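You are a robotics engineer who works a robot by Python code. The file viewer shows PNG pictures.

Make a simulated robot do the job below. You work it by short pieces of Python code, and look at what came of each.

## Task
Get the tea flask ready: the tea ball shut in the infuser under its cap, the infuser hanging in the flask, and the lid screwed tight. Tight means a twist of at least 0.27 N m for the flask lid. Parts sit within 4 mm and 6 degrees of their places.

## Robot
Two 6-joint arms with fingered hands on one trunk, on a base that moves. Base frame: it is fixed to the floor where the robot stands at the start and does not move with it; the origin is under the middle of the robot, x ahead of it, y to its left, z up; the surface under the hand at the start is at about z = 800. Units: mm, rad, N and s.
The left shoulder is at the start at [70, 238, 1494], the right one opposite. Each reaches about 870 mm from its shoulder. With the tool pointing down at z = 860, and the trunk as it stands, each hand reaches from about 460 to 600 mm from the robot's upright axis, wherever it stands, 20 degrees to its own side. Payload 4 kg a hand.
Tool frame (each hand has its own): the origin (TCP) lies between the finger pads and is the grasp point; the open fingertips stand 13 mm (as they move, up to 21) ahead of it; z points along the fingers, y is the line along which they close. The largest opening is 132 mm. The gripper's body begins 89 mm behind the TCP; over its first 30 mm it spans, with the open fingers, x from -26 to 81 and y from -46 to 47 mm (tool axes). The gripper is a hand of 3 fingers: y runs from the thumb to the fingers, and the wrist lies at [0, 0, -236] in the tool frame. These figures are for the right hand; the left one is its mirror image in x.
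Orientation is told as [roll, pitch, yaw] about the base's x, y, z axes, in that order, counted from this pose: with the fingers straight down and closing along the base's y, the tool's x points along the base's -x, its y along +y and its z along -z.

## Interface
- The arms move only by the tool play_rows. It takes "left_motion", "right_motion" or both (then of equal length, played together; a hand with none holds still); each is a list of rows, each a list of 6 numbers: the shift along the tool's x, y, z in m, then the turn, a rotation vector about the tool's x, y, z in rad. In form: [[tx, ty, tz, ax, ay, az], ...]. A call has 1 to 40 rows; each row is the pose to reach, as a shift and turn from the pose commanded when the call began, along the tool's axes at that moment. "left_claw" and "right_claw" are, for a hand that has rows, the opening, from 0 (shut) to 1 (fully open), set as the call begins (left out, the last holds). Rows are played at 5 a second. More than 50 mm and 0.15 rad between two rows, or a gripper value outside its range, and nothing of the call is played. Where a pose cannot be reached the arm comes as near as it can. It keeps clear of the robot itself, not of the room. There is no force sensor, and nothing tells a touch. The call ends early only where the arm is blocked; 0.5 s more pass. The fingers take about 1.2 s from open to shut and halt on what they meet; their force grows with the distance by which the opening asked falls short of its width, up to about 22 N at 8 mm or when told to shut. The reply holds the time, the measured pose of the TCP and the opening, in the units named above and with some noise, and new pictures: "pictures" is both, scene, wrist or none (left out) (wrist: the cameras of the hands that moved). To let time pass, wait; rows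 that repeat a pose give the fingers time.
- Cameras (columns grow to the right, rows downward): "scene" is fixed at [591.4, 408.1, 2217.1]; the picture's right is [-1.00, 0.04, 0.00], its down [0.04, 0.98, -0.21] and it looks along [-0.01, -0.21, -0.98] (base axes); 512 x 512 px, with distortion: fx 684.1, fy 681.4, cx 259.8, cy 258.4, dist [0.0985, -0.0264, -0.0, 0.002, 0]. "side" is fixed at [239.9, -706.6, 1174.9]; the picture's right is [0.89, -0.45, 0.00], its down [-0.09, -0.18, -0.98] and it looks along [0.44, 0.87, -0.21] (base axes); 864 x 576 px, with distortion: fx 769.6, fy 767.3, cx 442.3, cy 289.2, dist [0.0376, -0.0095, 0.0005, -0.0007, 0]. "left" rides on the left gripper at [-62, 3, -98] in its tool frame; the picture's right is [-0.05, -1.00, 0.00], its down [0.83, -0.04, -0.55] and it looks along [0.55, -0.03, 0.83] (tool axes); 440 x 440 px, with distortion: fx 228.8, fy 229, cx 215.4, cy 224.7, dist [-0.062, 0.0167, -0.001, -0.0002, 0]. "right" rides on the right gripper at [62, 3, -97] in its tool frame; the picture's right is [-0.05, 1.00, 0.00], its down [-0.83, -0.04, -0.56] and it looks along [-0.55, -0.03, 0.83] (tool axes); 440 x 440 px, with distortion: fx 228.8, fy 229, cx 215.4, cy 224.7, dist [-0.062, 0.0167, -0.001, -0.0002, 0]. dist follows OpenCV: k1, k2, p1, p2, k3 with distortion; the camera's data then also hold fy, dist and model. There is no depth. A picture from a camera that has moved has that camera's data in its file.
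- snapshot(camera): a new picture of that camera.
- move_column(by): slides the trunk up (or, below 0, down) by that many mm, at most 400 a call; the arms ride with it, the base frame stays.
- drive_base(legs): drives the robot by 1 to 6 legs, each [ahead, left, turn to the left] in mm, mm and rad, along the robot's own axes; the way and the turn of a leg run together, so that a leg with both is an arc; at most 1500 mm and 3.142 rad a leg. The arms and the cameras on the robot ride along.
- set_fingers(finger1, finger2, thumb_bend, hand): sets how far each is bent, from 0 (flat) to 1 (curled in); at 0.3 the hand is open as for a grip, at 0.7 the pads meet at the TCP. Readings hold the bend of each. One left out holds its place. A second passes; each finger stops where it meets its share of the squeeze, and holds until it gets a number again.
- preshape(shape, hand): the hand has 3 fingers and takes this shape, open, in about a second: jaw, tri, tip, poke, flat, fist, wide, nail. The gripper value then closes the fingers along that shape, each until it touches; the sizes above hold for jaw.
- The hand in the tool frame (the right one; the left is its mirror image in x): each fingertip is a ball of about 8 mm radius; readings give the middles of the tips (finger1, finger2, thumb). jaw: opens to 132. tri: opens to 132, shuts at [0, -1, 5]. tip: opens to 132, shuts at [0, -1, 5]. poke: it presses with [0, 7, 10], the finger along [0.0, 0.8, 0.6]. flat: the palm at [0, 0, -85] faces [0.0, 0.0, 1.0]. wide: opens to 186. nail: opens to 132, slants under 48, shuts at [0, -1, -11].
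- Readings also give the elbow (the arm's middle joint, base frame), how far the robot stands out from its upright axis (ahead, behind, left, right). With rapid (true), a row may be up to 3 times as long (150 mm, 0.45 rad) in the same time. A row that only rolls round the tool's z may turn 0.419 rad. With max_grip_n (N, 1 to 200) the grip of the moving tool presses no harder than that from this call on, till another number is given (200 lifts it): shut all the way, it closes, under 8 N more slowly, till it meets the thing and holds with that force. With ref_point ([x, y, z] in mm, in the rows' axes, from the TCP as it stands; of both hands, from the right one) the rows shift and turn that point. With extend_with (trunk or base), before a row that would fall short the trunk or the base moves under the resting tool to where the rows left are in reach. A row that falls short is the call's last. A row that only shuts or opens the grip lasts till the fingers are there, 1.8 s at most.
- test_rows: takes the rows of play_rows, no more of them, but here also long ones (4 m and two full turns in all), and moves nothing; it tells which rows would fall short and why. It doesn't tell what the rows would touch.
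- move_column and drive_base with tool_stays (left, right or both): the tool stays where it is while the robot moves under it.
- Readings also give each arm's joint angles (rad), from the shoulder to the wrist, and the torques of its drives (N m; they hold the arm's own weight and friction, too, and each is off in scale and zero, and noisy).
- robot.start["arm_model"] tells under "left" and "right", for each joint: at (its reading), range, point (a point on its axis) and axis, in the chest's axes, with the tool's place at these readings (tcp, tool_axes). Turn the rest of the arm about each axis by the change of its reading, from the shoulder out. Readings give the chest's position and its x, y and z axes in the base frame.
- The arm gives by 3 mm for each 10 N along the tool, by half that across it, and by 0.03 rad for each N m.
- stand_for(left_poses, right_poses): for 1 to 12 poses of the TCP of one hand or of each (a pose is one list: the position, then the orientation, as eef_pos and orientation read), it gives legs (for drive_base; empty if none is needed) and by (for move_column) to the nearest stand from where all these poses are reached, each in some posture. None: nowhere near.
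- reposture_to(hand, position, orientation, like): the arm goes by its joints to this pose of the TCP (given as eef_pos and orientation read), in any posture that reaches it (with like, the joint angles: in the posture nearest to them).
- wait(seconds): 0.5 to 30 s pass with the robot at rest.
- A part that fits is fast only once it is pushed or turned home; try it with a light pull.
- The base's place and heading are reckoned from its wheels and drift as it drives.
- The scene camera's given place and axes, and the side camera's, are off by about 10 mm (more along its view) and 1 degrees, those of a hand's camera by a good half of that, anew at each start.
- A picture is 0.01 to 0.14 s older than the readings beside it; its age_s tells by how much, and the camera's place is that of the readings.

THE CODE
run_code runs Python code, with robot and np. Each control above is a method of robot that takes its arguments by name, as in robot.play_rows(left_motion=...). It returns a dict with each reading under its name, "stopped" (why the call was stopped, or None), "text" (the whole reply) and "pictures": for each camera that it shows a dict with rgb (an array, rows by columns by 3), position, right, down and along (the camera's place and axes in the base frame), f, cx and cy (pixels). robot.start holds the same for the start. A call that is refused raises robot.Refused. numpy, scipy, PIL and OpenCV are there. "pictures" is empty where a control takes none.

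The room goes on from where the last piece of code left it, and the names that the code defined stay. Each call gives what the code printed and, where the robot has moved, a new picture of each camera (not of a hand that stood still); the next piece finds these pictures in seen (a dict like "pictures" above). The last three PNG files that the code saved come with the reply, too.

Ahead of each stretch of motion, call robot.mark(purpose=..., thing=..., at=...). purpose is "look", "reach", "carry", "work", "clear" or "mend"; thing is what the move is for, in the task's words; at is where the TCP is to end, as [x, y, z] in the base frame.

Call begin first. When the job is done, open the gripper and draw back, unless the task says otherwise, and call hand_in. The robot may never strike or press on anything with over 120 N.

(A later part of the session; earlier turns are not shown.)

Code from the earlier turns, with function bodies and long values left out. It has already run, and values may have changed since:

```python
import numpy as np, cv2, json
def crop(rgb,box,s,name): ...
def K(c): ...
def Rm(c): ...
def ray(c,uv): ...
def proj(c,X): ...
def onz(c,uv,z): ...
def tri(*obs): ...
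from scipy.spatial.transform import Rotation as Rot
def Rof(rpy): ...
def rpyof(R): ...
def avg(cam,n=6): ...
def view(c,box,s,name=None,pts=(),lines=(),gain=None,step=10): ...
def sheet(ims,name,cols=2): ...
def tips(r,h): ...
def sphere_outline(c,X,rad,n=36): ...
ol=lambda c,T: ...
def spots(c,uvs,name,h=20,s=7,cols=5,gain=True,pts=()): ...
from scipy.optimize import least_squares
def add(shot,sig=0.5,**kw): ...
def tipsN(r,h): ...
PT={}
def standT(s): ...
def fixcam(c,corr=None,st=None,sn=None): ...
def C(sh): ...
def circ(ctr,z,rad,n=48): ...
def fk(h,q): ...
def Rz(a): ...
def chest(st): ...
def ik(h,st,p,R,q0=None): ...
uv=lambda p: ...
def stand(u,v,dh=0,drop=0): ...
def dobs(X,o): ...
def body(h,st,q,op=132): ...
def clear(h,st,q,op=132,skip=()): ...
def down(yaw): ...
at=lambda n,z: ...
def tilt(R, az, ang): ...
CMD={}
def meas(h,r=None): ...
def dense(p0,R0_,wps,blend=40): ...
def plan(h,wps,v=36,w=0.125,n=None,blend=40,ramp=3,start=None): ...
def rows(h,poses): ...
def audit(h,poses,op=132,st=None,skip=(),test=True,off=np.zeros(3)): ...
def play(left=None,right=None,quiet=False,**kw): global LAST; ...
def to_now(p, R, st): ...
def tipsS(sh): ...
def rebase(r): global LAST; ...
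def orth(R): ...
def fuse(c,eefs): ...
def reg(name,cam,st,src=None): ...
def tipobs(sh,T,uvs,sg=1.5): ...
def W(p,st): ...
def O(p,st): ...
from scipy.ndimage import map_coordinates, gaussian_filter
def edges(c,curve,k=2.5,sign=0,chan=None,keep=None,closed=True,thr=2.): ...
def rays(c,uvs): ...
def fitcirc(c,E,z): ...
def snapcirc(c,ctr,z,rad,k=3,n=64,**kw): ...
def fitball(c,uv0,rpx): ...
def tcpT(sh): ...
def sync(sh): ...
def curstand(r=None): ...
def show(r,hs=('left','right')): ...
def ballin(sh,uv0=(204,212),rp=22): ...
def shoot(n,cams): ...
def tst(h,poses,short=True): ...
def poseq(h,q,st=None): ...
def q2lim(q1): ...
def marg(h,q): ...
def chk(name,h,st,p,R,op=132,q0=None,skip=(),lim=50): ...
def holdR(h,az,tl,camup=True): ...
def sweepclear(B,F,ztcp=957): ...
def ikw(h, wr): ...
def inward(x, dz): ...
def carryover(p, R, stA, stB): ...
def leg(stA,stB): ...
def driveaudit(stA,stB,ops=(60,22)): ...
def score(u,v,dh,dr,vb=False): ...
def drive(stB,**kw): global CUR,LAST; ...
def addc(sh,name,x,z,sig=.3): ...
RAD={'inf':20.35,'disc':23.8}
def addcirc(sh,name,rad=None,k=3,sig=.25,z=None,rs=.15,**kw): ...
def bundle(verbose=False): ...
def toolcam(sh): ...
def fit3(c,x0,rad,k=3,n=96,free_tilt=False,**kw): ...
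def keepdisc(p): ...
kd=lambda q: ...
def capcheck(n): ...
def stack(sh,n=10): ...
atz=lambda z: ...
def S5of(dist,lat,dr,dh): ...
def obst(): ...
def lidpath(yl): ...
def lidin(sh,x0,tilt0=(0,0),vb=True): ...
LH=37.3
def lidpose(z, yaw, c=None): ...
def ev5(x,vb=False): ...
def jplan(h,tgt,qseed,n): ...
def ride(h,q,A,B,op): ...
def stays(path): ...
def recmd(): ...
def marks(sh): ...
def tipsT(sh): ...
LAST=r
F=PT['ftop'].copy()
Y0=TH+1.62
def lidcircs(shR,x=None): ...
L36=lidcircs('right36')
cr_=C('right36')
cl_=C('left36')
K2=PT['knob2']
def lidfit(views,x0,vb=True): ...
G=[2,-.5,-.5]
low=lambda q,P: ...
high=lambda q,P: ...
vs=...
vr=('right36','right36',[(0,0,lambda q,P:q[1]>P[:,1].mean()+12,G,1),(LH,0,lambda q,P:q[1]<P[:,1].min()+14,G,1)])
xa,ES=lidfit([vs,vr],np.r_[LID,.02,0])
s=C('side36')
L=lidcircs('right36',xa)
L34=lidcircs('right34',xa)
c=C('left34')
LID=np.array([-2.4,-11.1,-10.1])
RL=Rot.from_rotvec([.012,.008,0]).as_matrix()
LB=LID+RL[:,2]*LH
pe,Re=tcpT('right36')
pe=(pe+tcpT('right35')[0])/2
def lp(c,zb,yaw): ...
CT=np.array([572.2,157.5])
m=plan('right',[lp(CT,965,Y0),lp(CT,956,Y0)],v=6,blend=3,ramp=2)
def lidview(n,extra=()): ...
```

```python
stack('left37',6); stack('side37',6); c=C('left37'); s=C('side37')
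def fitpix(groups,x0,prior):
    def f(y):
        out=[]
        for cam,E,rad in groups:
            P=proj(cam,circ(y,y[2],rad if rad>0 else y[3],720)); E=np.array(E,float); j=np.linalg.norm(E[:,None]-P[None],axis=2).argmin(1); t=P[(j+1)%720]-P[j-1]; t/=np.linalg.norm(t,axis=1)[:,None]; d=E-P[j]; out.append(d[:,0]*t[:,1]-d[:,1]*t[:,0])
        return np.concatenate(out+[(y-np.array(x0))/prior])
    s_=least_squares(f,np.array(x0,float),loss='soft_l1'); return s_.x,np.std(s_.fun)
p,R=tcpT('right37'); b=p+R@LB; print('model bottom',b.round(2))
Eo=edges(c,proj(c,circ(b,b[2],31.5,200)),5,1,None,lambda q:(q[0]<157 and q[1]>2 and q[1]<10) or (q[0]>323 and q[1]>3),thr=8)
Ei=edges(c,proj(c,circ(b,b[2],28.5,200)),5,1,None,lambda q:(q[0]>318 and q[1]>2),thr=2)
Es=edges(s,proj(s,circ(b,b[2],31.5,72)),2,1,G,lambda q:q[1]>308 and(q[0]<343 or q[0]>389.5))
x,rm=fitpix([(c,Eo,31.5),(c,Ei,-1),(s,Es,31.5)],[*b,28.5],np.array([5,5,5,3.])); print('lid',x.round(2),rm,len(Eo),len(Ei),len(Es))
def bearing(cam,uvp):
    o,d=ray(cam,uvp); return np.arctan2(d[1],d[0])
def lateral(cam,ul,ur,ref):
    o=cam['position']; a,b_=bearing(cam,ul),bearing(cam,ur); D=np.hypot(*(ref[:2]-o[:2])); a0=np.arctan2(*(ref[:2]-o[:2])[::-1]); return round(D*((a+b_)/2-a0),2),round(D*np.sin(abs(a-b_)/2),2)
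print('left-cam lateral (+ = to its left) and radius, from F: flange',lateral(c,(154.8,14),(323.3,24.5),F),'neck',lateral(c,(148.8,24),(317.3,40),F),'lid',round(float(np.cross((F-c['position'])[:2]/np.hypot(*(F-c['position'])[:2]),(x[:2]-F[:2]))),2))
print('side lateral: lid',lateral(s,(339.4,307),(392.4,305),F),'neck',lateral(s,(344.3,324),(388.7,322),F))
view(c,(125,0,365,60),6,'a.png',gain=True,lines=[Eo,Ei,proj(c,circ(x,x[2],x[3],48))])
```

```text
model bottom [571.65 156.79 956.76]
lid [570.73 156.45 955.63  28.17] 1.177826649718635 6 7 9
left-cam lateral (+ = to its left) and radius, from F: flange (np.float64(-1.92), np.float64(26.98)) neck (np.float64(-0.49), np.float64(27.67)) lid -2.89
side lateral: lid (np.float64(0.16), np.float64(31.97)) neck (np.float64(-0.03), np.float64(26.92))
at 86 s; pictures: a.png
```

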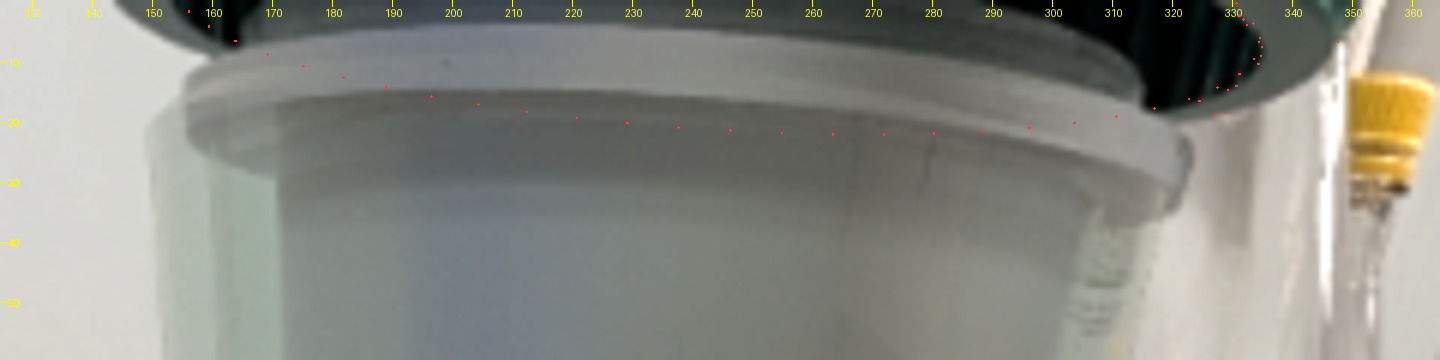

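```python
p,R=CMD['right']; dl=np.array([.6,.8,0])
m=[(p+dl*a+[0,0,-z],R) for a,z in((1,1),(1.6,3),(1.8,5.5),(2.2,8),(2.2,11))]
robot.mark(purpose='carry',thing='flask lid',at=m[-1][0].tolist())
r=play(right=m); shoot(38,('right','side','left')); lidview(38); print(LAST['left_eef_pos'],LAST['left_joint torques'])
```

```text
t 87.4 stopped None base [-68.6, -39.3, 0.437] chest [-63.2, -34.3, 1272.4]
right [563.9 152.2 971.3] [0.01, -0.003, 1.935] dev [ 0.  -0.9 -1. ] [-0.004 -0.004  0.002] w 53.5 
   tips [[11.7, 22.9, 4.8], [-12.1, 23.8, 6.6], [-0.1, -46.7, 3.6]] bend [0.61, 0.6, 0.48] 
   q [1.025, -0.267, 0.0, 0.859, -0.141, -1.901, -2.885] tau [18.51, -2.41, -0.5, 5.96, -0.05, -0.05, -0.12]
[571.2, 165.0, 871.9] [14.93, -4.57, -0.08, 5.54, 0.59, -0.33, 0.04]
at 87 s; pictures: scene, right, side, a.png
```

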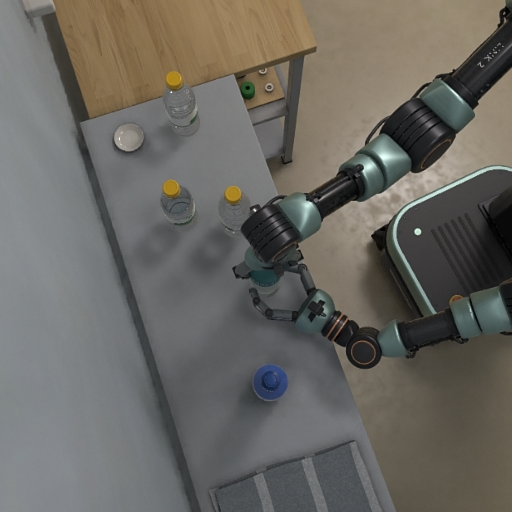

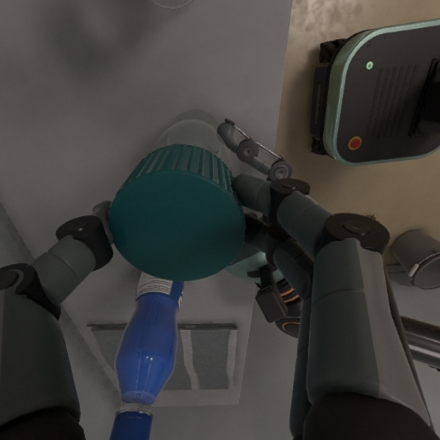

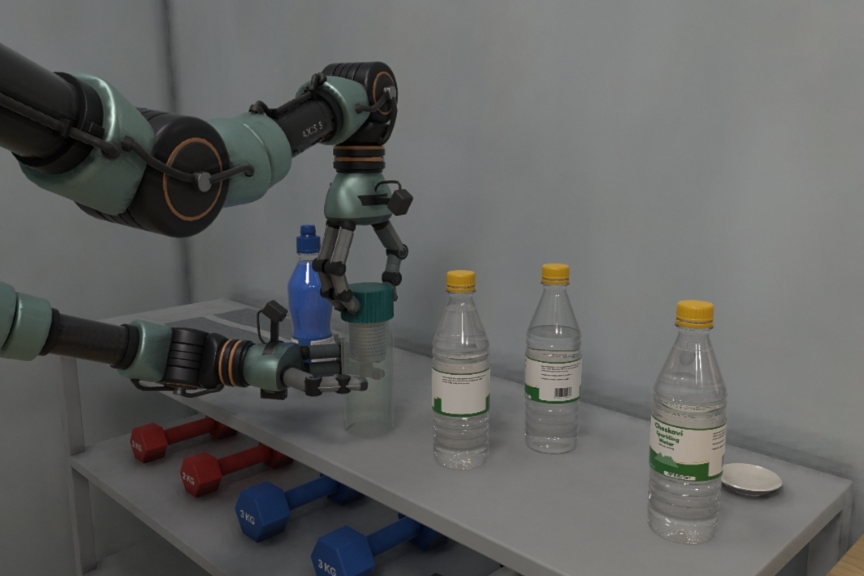

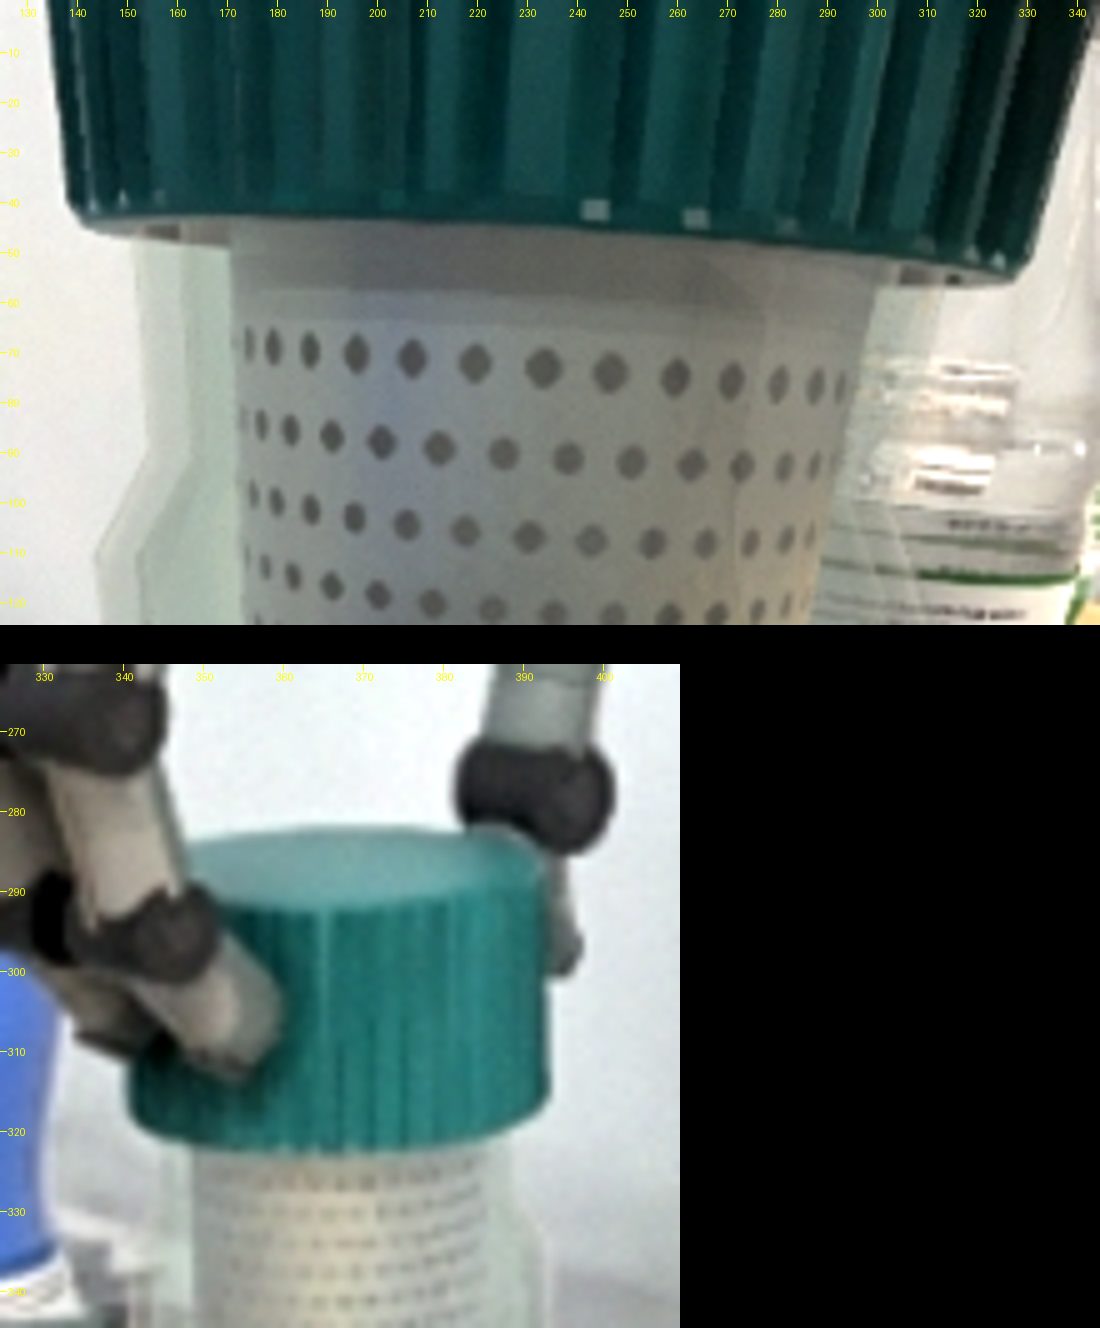

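```python
def lidedge(n):
    """height of the lid's lower edge and its sideways place, from the left camera"""
    c=C('left%d'%n); f_=c['rgb'].astype(float); g=gaussian_filter(f_[...,0],.7); E=[]
    for u in range(180,292,6):
        col=g[:125,u]; d=col[2:]-col[:-2]; ok=(col[:-2]<38); j=np.argmax(np.where(ok,d,-9)); a,b,e=d[j-1],d[j],d[j+1]; E.append((u,j+1+.5*(a-e)/(a-2*b+e)))
    d=rays(c,E); o=c['position']; A=(d[:,:2]**2).sum(1); B=d[:,:2]@(o[:2]-F[:2]); Cc=((o[:2]-F[:2])**2).sum()-31.2**2; t=(-B-np.sqrt(B*B-A*Cc))/A; z=o[2]+t*d[:,2]
    pl,Rl=tcpT('left%d'%n); X=o+d*t[:,None]; s_=(X[:,:2]-F[:2])@[.6,.8]; k=np.polyfit(s_,z,1)
    print('lid edge z %.2f (rel. left TCP %.2f) slope %.3f'%(k[1],k[1]-pl[2],k[0])); return k[1]
lidedge(38)
p,R=CMD['right']; d2=np.array([-.2,.7,0])
m=[(p+d2*min(1,z/4)+[0,0,-z],R) for z in(2,4.5,7,9)]
robot.mark(purpose='carry',thing='flask lid',at=m[-1][0].tolist())
r=play(right=m); shoot(39,('right','side','left')); lidview(39); lidedge(39); print(LAST['left_eef_pos'],LAST['left_joint torques'])
```

```text
lid edge z 943.51 (rel. left TCP 72.00) slope -0.016
t 88.4 stopped None base [-68.6, -39.3, 0.437] chest [-63.2, -34.2, 1272.9]
right [563.7 152.9 967.8] [0.008, -0.003, 1.934] dev [ 0.  -0.9  4.5] [-0.003 -0.006  0.001] w 53.5 
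   tips [[11.7, 22.9, 4.8], [-11.5, 23.8, 4.6], [-0.1, -46.7, 3.6]] bend [0.61, 0.6, 0.47] 
   q [1.019, -0.269, 0.0, 0.85, -0.143, -1.885, -2.882] tau [15.24, -3.55, -0.47, 4.22, 0.14, 0.34, -0.06]
lid edge z 939.11 (rel. left TCP 67.45) slope -0.003
[571.0, 165.1, 872.0] [15.43, -4.72, -0.04, 5.41, 0.75, -0.97, -0.07]
at 88 s; pictures: scene, right, side, a.png
```

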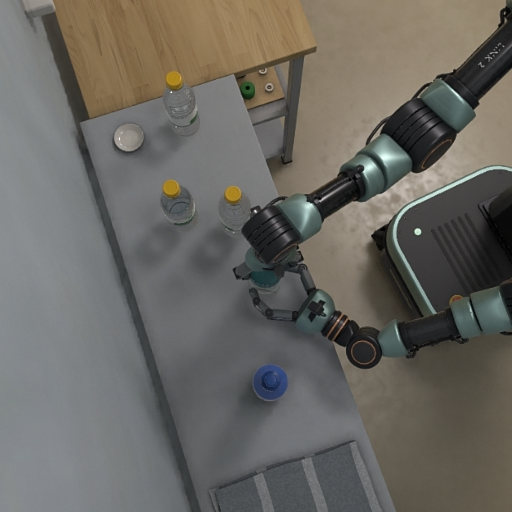

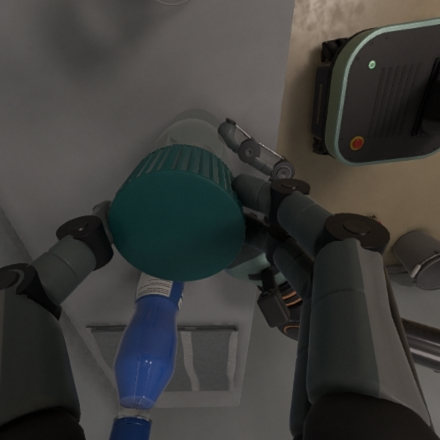

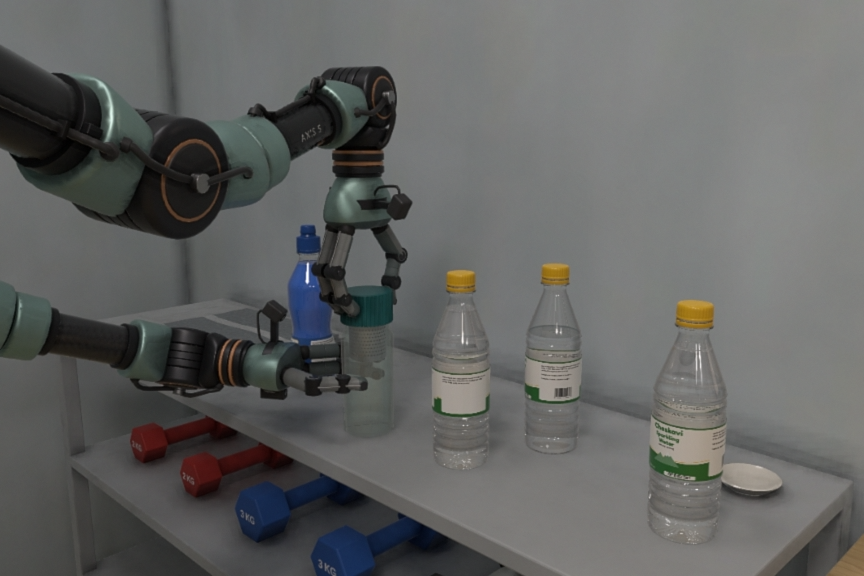

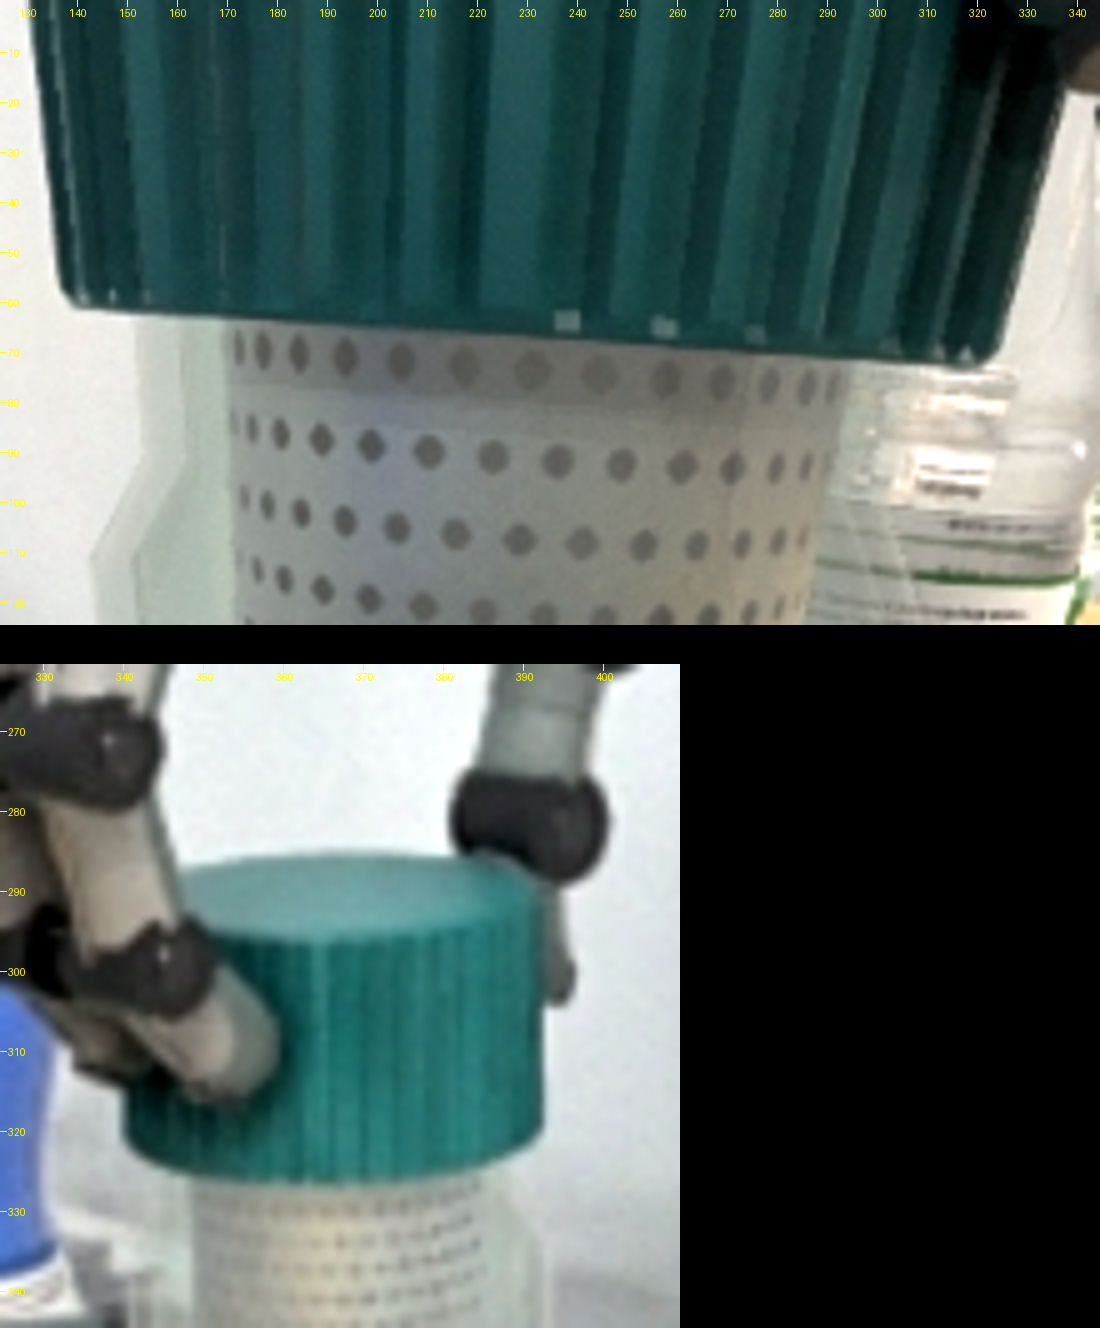

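```python
TURN=0.
def turn(ang,dz,w=.14,ramp=2,LBv=None):
    p,R=CMD['right']; c0=p+R@(LB if LBv is None else LBv); n=1
    prof=lambda n:np.minimum(1,np.minimum((np.arange(n)+1)/(ramp+1.),(n-np.arange(n))/(ramp+1.)))
    while prof(n).sum()*w<abs(ang): n+=1
    u=np.cumsum(prof(n))/prof(n).sum()
    return [(c0+Rz(-ang*t)@(p-c0)+[0,0,-dz*t],Rz(-ang*t)@R) for t in u]
def after(n):
    shoot(n,('right','side','left')); lidedge(n); print('left',LAST['left_eef_pos'],LAST['left_orientation'],LAST['left_grip_width'],LAST['left_joint torques'])
    sheet([view(C('left%d'%n),(125,0,345,200),4,gain=True),view(C('right%d'%n),(95,125,275,295),4,gain=True)],'a.png')
m=turn(2.5,0.); t=tst('right',m); print(len(m),t)
if t.startswith('every'):
    robot.mark(purpose='work',thing='flask lid',at=m[-1][0].tolist())
    r=play(right=m); TURN+=2.5; after(40)
```

```text
20 every row is in reach
t 92.7 stopped None base [-68.6, -39.3, 0.437] chest [-63.1, -33.8, 1272.8]
right [575.8 169.4 964.5] [0.004, -0.01, -0.562] dev [-1.6 -1.3  1.2] [-0.008  0.003  0.005] w 53.3 
   tips [[12.1, 22.0, 4.7], [-11.5, 23.8, 4.6], [0.1, -48.4, 4.2]] bend [0.61, 0.6, 0.47] 
   q [1.121, -0.272, 0.0, 0.653, -0.129, -1.777, -0.356] tau [17.06, -2.1, -0.41, 5.14, 0.22, 0.46, 0.01]
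lid edge z 938.29 (rel. left TCP 66.40) slope -0.013
left [571.2, 163.8, 872.5] [-0.013, -1.532, -0.629] 57.8 [14.64, -5.23, -0.03, 5.89, 0.71, -0.82, 0.01]
at 93 s; pictures: scene, right, side, a.png
```

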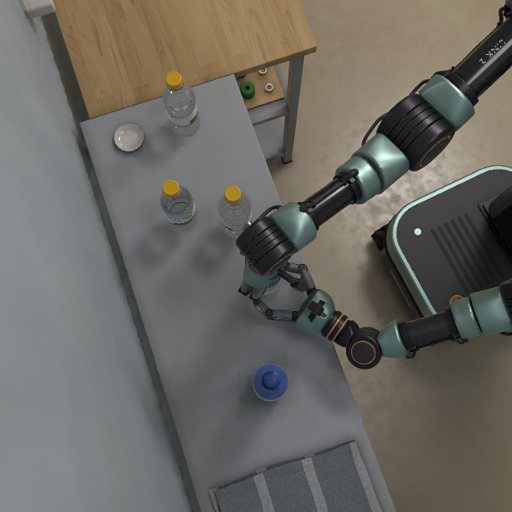

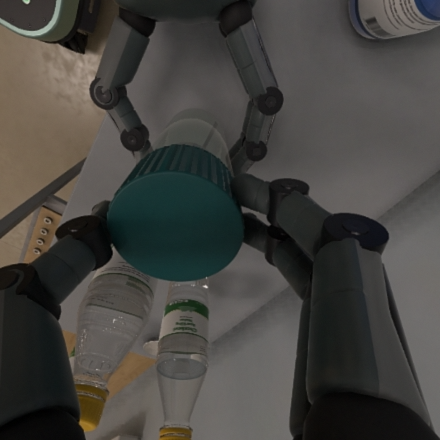

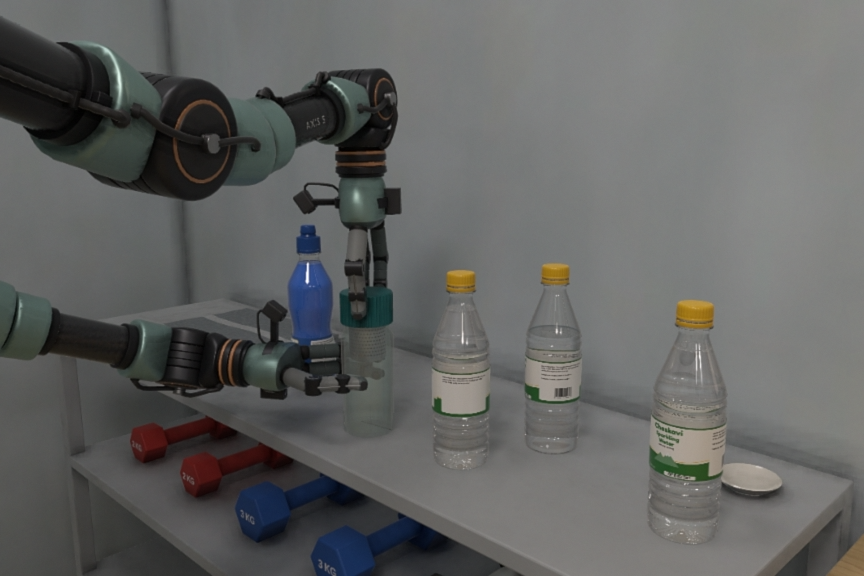

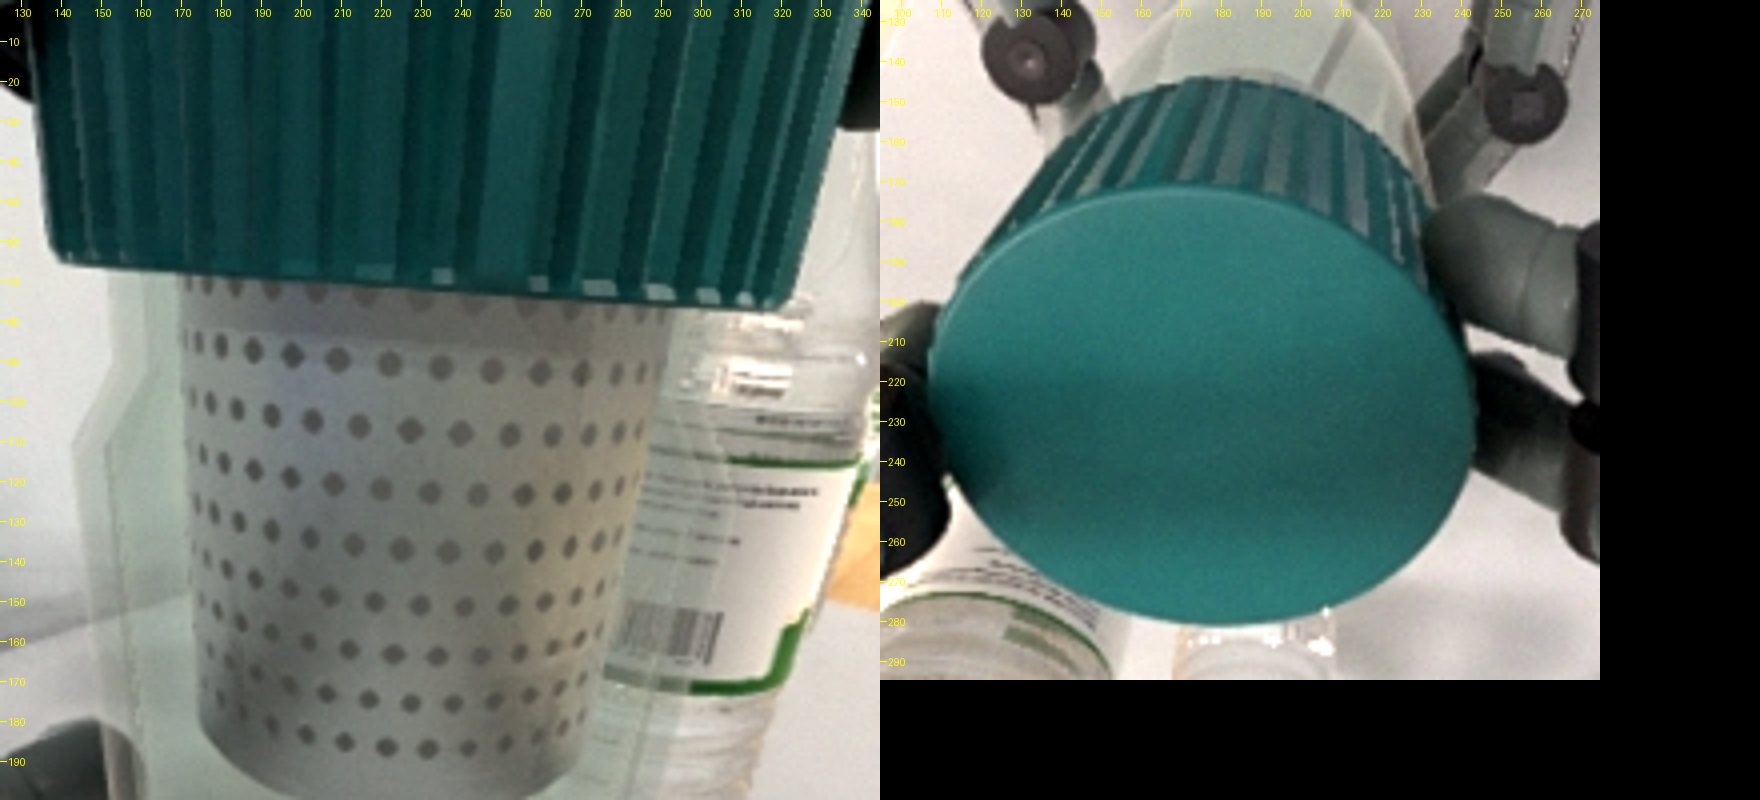

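```python
m=turn(1.9,.9); t=tst('right',m); print(len(m),t)
if t.startswith('every'):
    robot.mark(purpose='work',thing='flask lid',at=m[-1][0].tolist())
    r=play(right=m); TURN+=1.9; after(41)
```

```text
16 every row is in reach
t 96.5 stopped None base [-68.6, -39.3, 0.437] chest [-62.9, -33.8, 1272.8]
right [581.8 152.1 963.7] [0.013, -0.011, -2.464] dev [-0.4 -0.6  1.3] [-0.003  0.002  0.003] w 53.3 
   tips [[12.2, 23.6, 5.7], [-11.5, 23.8, 4.6], [0.1, -48.4, 4.2]] bend [0.61, 0.6, 0.47] 
   q [1.105, -0.246, 0.0, 0.686, -0.126, -1.808, 1.52] tau [17.28, -2.25, -0.54, 4.76, -0.26, 0.31, -0.04]
lid edge z 937.32 (rel. left TCP 65.42) slope -0.002
left [571.5, 163.8, 872.5] [-0.031, -1.532, -0.607] 57.8 [14.59, -5.28, -0.04, 5.87, 0.62, -0.88, 0.05]
at 96 s; pictures: scene, right, side, a.png
```

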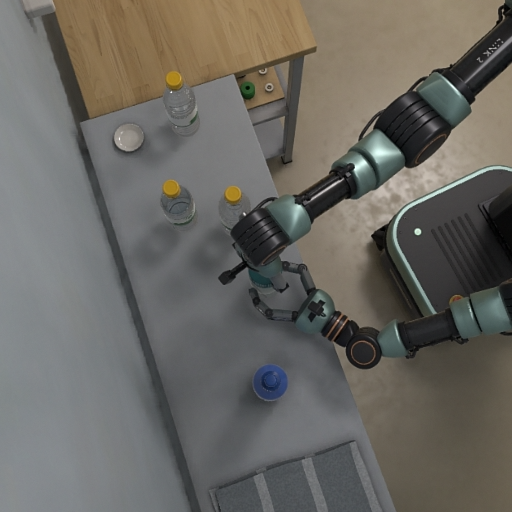

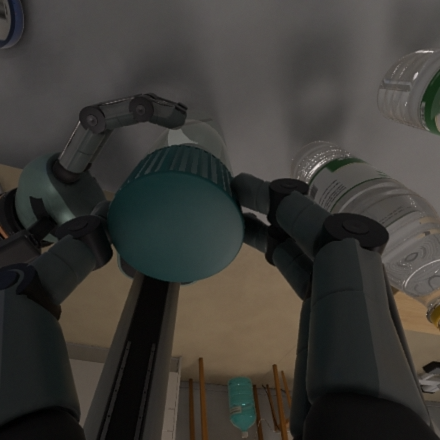

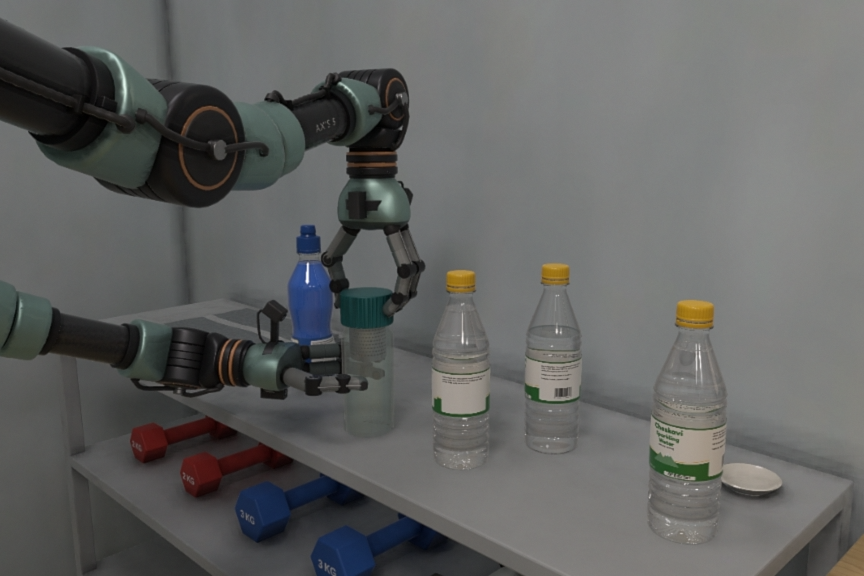

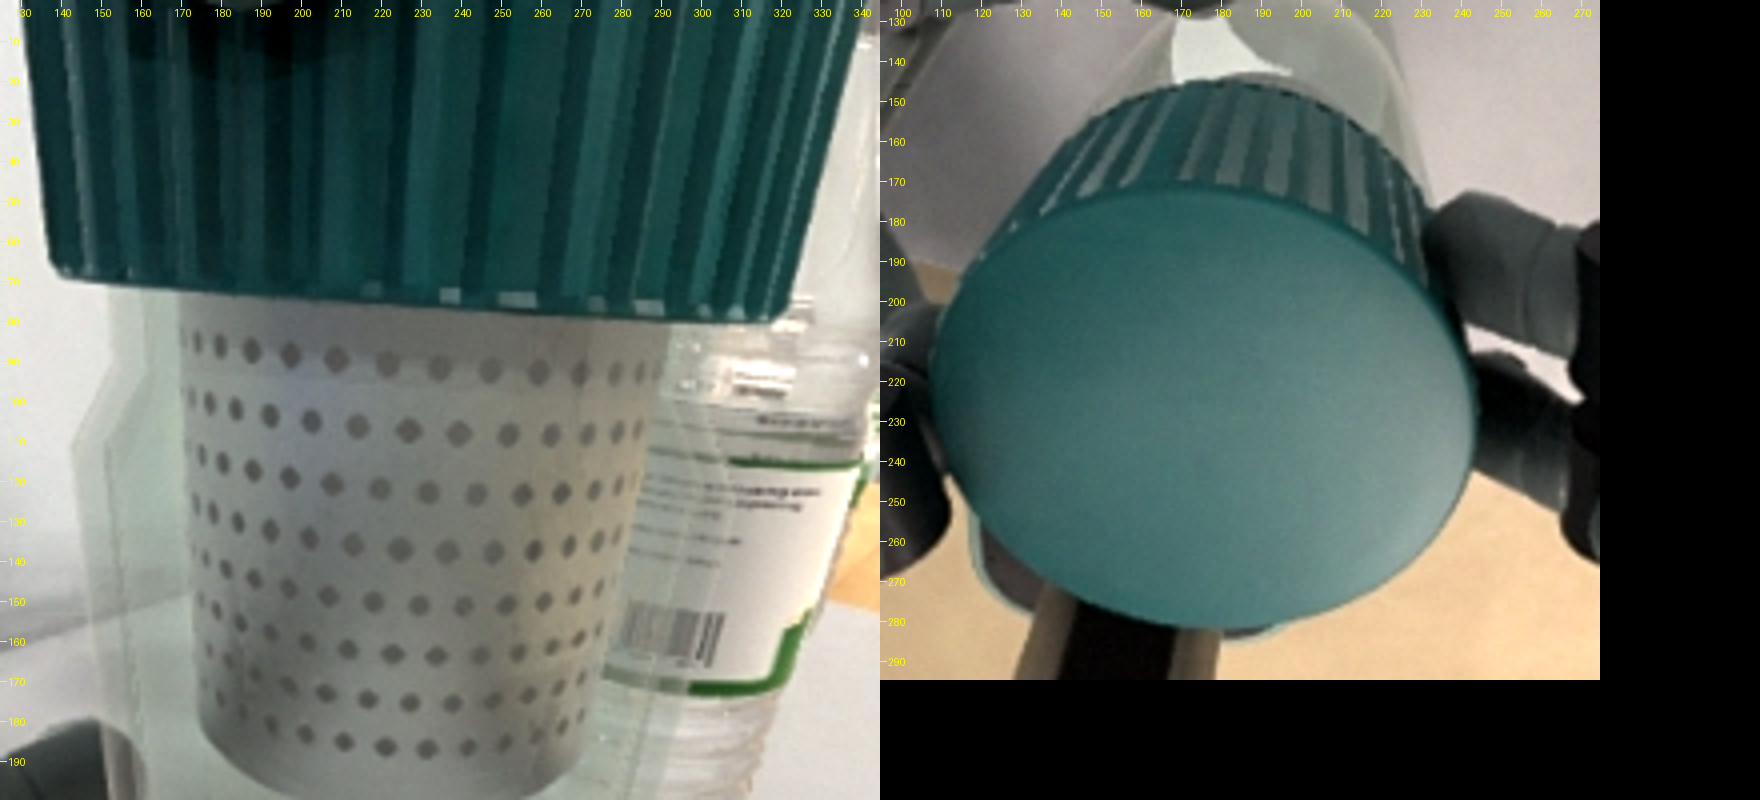

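```python
for k,a in enumerate((.72,.70)):
    m=turn(a,a*.48,ramp=1); t=tst('right',m); print(len(m),t)
    if not t.startswith('every'): break
    robot.mark(purpose='work',thing='flask lid',at=m[-1][0].tolist())
    r=play(right=m); TURN+=a; after(42+k); print('turn',TURN)
    if r['right_joint torques'][6]+.09>.2 or r['stopped']: break
```

```text
7 every row is in reach
t 98.2 stopped None base [-68.6, -39.3, 0.437] chest [-63.0, -33.9, 1272.8]
right [575.1 147.7 964.2] [0.008, -0.007, 3.1] dev [-0.1 -1.   2.1] [ 0.004 -0.001  0.004] w 53.3 
   tips [[12.2, 23.6, 5.7], [-11.5, 23.8, 4.6], [0.1, -48.4, 4.2]] bend [0.61, 0.6, 0.47] 
   q [1.058, -0.246, 0.0, 0.773, -0.126, -1.852, 2.229] tau [16.64, -1.85, -0.48, 4.94, -0.01, 0.35, -0.01]
lid edge z 937.05 (rel. left TCP 65.16) slope -0.004
left [571.4, 163.7, 872.5] [-0.011, -1.532, -0.629] 57.7 [14.96, -5.22, -0.04, 5.34, 0.75, -0.85, -0.05]
turn 5.12
6 every row is in reach
t 99.7 stopped None base [-68.6, -39.3, 0.437] chest [-62.9, -33.9, 1272.8]
right [565.5 147.6 963.4] [0.007, -0.007, 2.403] dev [-1.9 -2.6  1.7] [ 0.003 -0.004  0.007] w 53.3 
   tips [[12.2, 23.6, 5.7], [-11.5, 23.8, 4.6], [0.1, -48.4, 4.2]] bend [0.61, 0.6, 0.47] 
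   q [1.019, -0.258, 0.0, 0.845, -0.134, -1.88, 2.925] tau [16.8, -2.17, -0.52, 4.28, 0.07, 0.27, 0.03]
lid edge z 936.53 (rel. left TCP 64.70) slope 0.002
left [571.3, 163.7, 872.4] [0.004, -1.532, -0.641] 57.7 [15.22, -5.23, -0.05, 5.35, 0.83, -0.75, -0.04]
turn 5.82
at 100 s; pictures: scene, right, side, a.png
```

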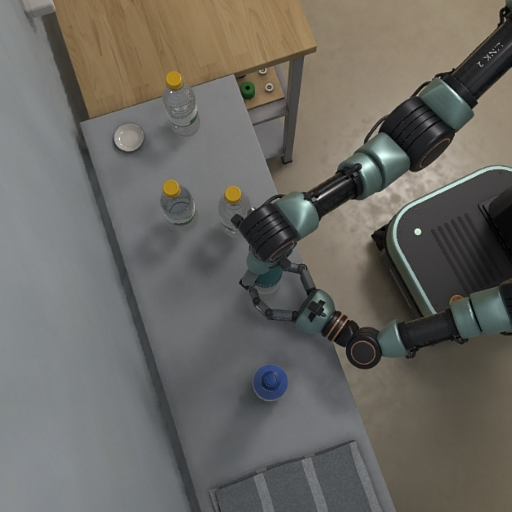

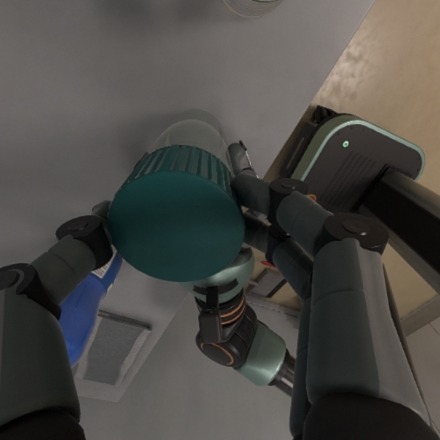

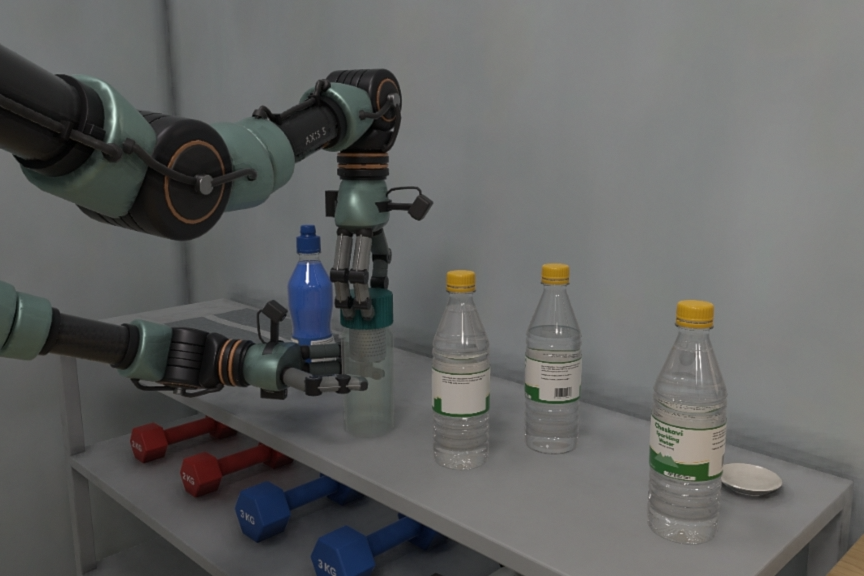

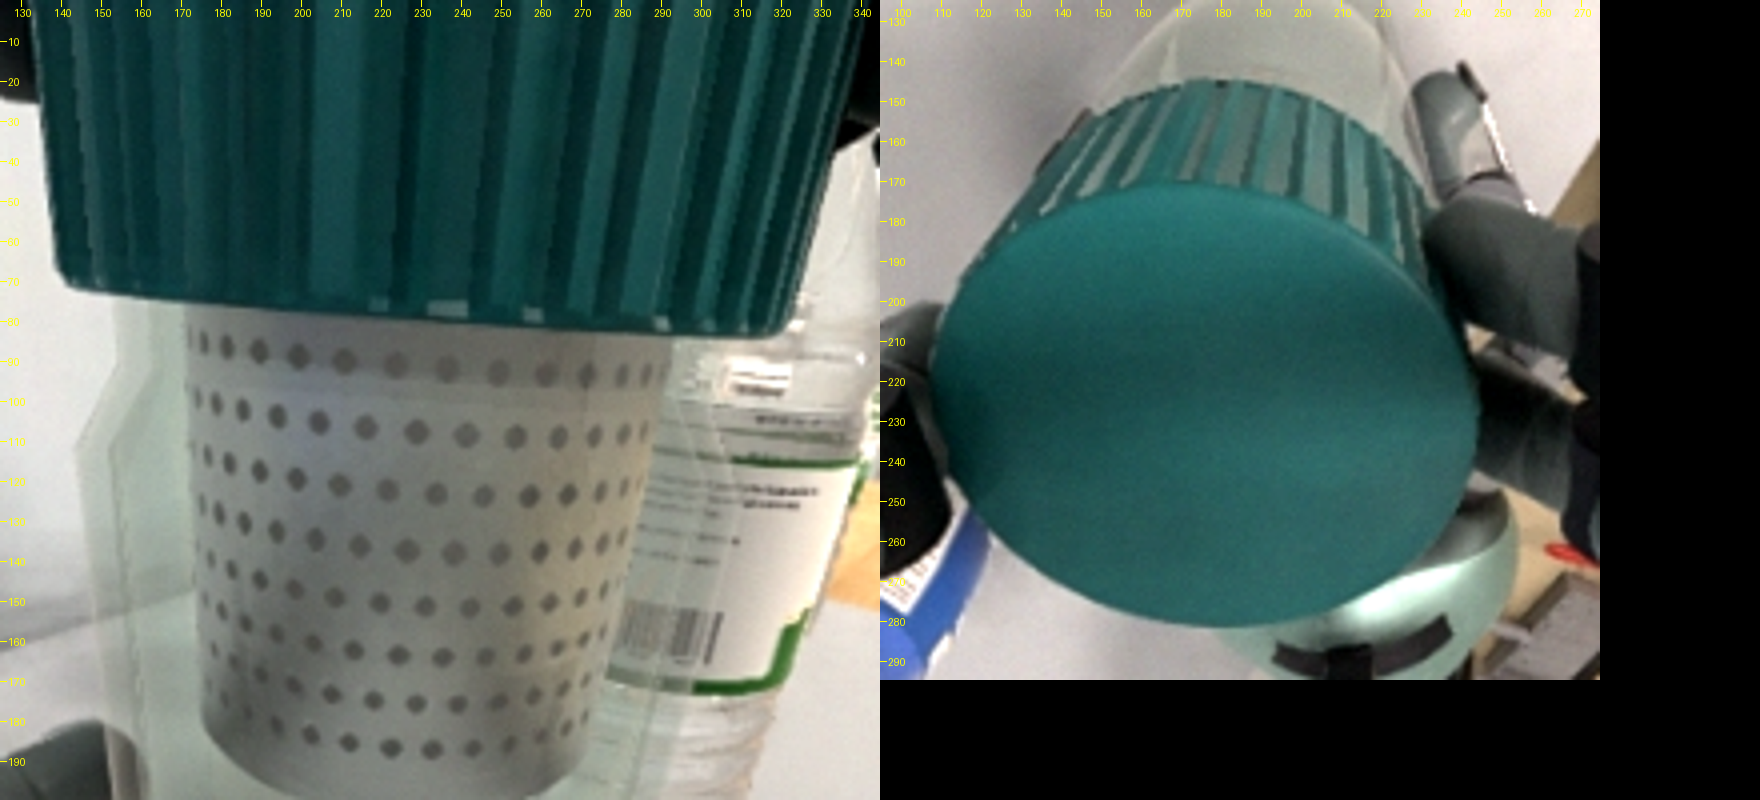

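```python
cen=np.mean([tcpT('right%d'%n)[0]+tcpT('right%d'%n)[1]@LID for n in(40,41,42,43)],0); p,R=CMD['right']; print('lid top est',cen.round(1),'commanded',(p+R@LID).round(1))
yw=rpyof(R)[2]; pn=np.array([cen[0]+.3,cen[1]+.5,963.])
m=[(p+(pn-p)*t,Rot.from_rotvec(t*Rot.from_matrix(down(yw+.24)@R.T).as_rotvec()).as_matrix()@R) for t in(.4,1.)]
a=yw+.24
for d in[.25]+[.39]*9+[.25,.1]: a+=d; m.append((pn,down(a)))
def rows(h,poses):
    p0,R0_=CMD[h]; out=[]
    for p,R in poses: out.append(list(map(float,np.r_[R0_.T@(p-p0)/1000,Rot.from_matrix(R0_.T@R).as_rotvec()])))
    return out
print('wind back',a-yw); t=tst('right',m,False); print(t[:300])
if t.startswith('every'):
    robot.mark(purpose='reach',thing='flask lid',at=pn.tolist())
    r=play(right=[CMD['right']],right_claw=0.66)
    r=play(right=m,right_claw=0.62); shoot(44,('right','side','left')); lidedge(44)
    x44,im=lidin('right44',(0,0,-10.5)); sheet([im,view(C('left44'),(125,0,345,200),4,gain=True)],'a.png')
```

```text
lid top est [573.  158.9 974.4] commanded [573.3 160.  971.7]
wind back 4.349999999999998
right hand would fall short: row 10, 11, 12, 13, 14 (row 10: joint 6 at its end (1 is at the shoulder); short by 1.0 mm and 3.002 rad; another posture of the arm reaches the last pose; with extend_with the robot looks for a place from which the rows are in reach)
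at 100 s; pictures: scene, side
```

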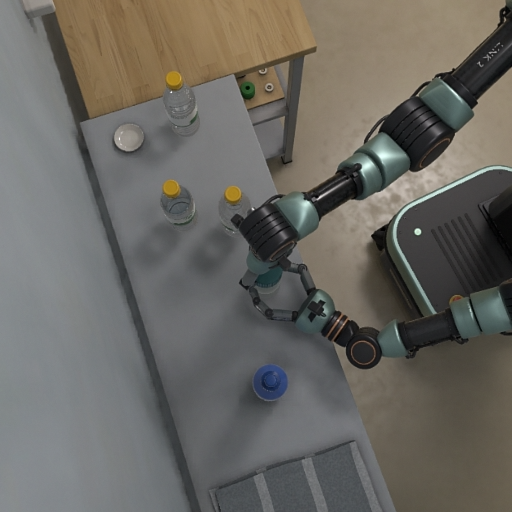

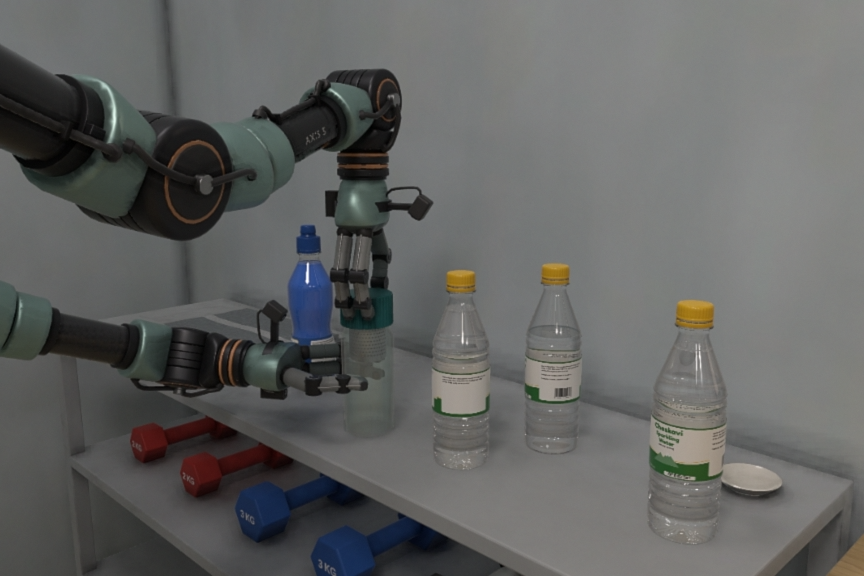

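```python
def rows(h,poses):
    p0,R0_=CMD[h]; out=[]; prev=np.zeros(3)
    for p,R in poses:
        v=Rot.from_matrix(R0_.T@R).as_rotvec(); n=np.linalg.norm(v)
        if n>1e-6:
            w=v*(1-2*np.pi/n)
            if np.linalg.norm(w-prev)<np.linalg.norm(v-prev): v=w
        prev=v; out.append(list(map(float,np.r_[R0_.T@(p-p0)/1000,v])))
    return out
t=tst('right',m,False); print(t[:300])
if t.startswith('every'):
    robot.mark(purpose='reach',thing='flask lid',at=pn.tolist())
    r=play(right=[CMD['right']],right_claw=0.66)
    r=play(right=m[:2]+m[2:],right_claw=0.62); shoot(44,('right','side','left')); lidedge(44)
    x44,im=lidin('right44',(0,0,-10.5)); sheet([im,view(C('left44'),(125,0,345,200),4,gain=True)],'a.png')
```

```text
every row is in reach
t 101.1 stopped None base [-68.6, -39.3, 0.437] chest [-62.6, -34.6, 1271.8]
right [567.2 148.1 960.8] [0.008, -0.007, 2.401] dev [-0.2 -2.1 -0.9] [ 0.002 -0.003  0.005] w 87.9 
   tips [[11.7, 51.4, 5.4], [-12.4, 51.8, 4.5], [0.3, -54.6, 3.9]] bend [0.44, 0.44, 0.43] 
   q [1.018, -0.257, 0.0, 0.841, -0.134, -1.878, 2.927] tau [18.61, -3.34, -0.52, 5.46, 0.04, -0.14, -0.09]
t 104.3 stopped None base [-68.6, -39.3, 0.437] chest [-62.6, -34.6, 1271.8]
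right [572.4 158.9 964.3] [0.001, 0.001, 0.464] dev [-1.  -0.5  1.3] [0.    0.001 0.001] w 79.4 
   tips [[12.2, 48.9, 5.3], [-11.6, 47.4, 4.7], [0.0, -50.2, 3.5]] bend [0.46, 0.46, 0.46] 
   q [1.07, -0.264, 0.0, 0.747, -0.131, -1.827, -1.401] tau [19.03, -2.41, -0.47, 5.31, 0.1, -0.19, -0.03]
lid edge z 936.57 (rel. left TCP 64.88) slope 0.002
lid in tool [  0.86  -1.15 -10.55] tilt [-0.012  0.001] rms 0.12 39 12 19
at 104 s; pictures: scene, right, side, a.png
```

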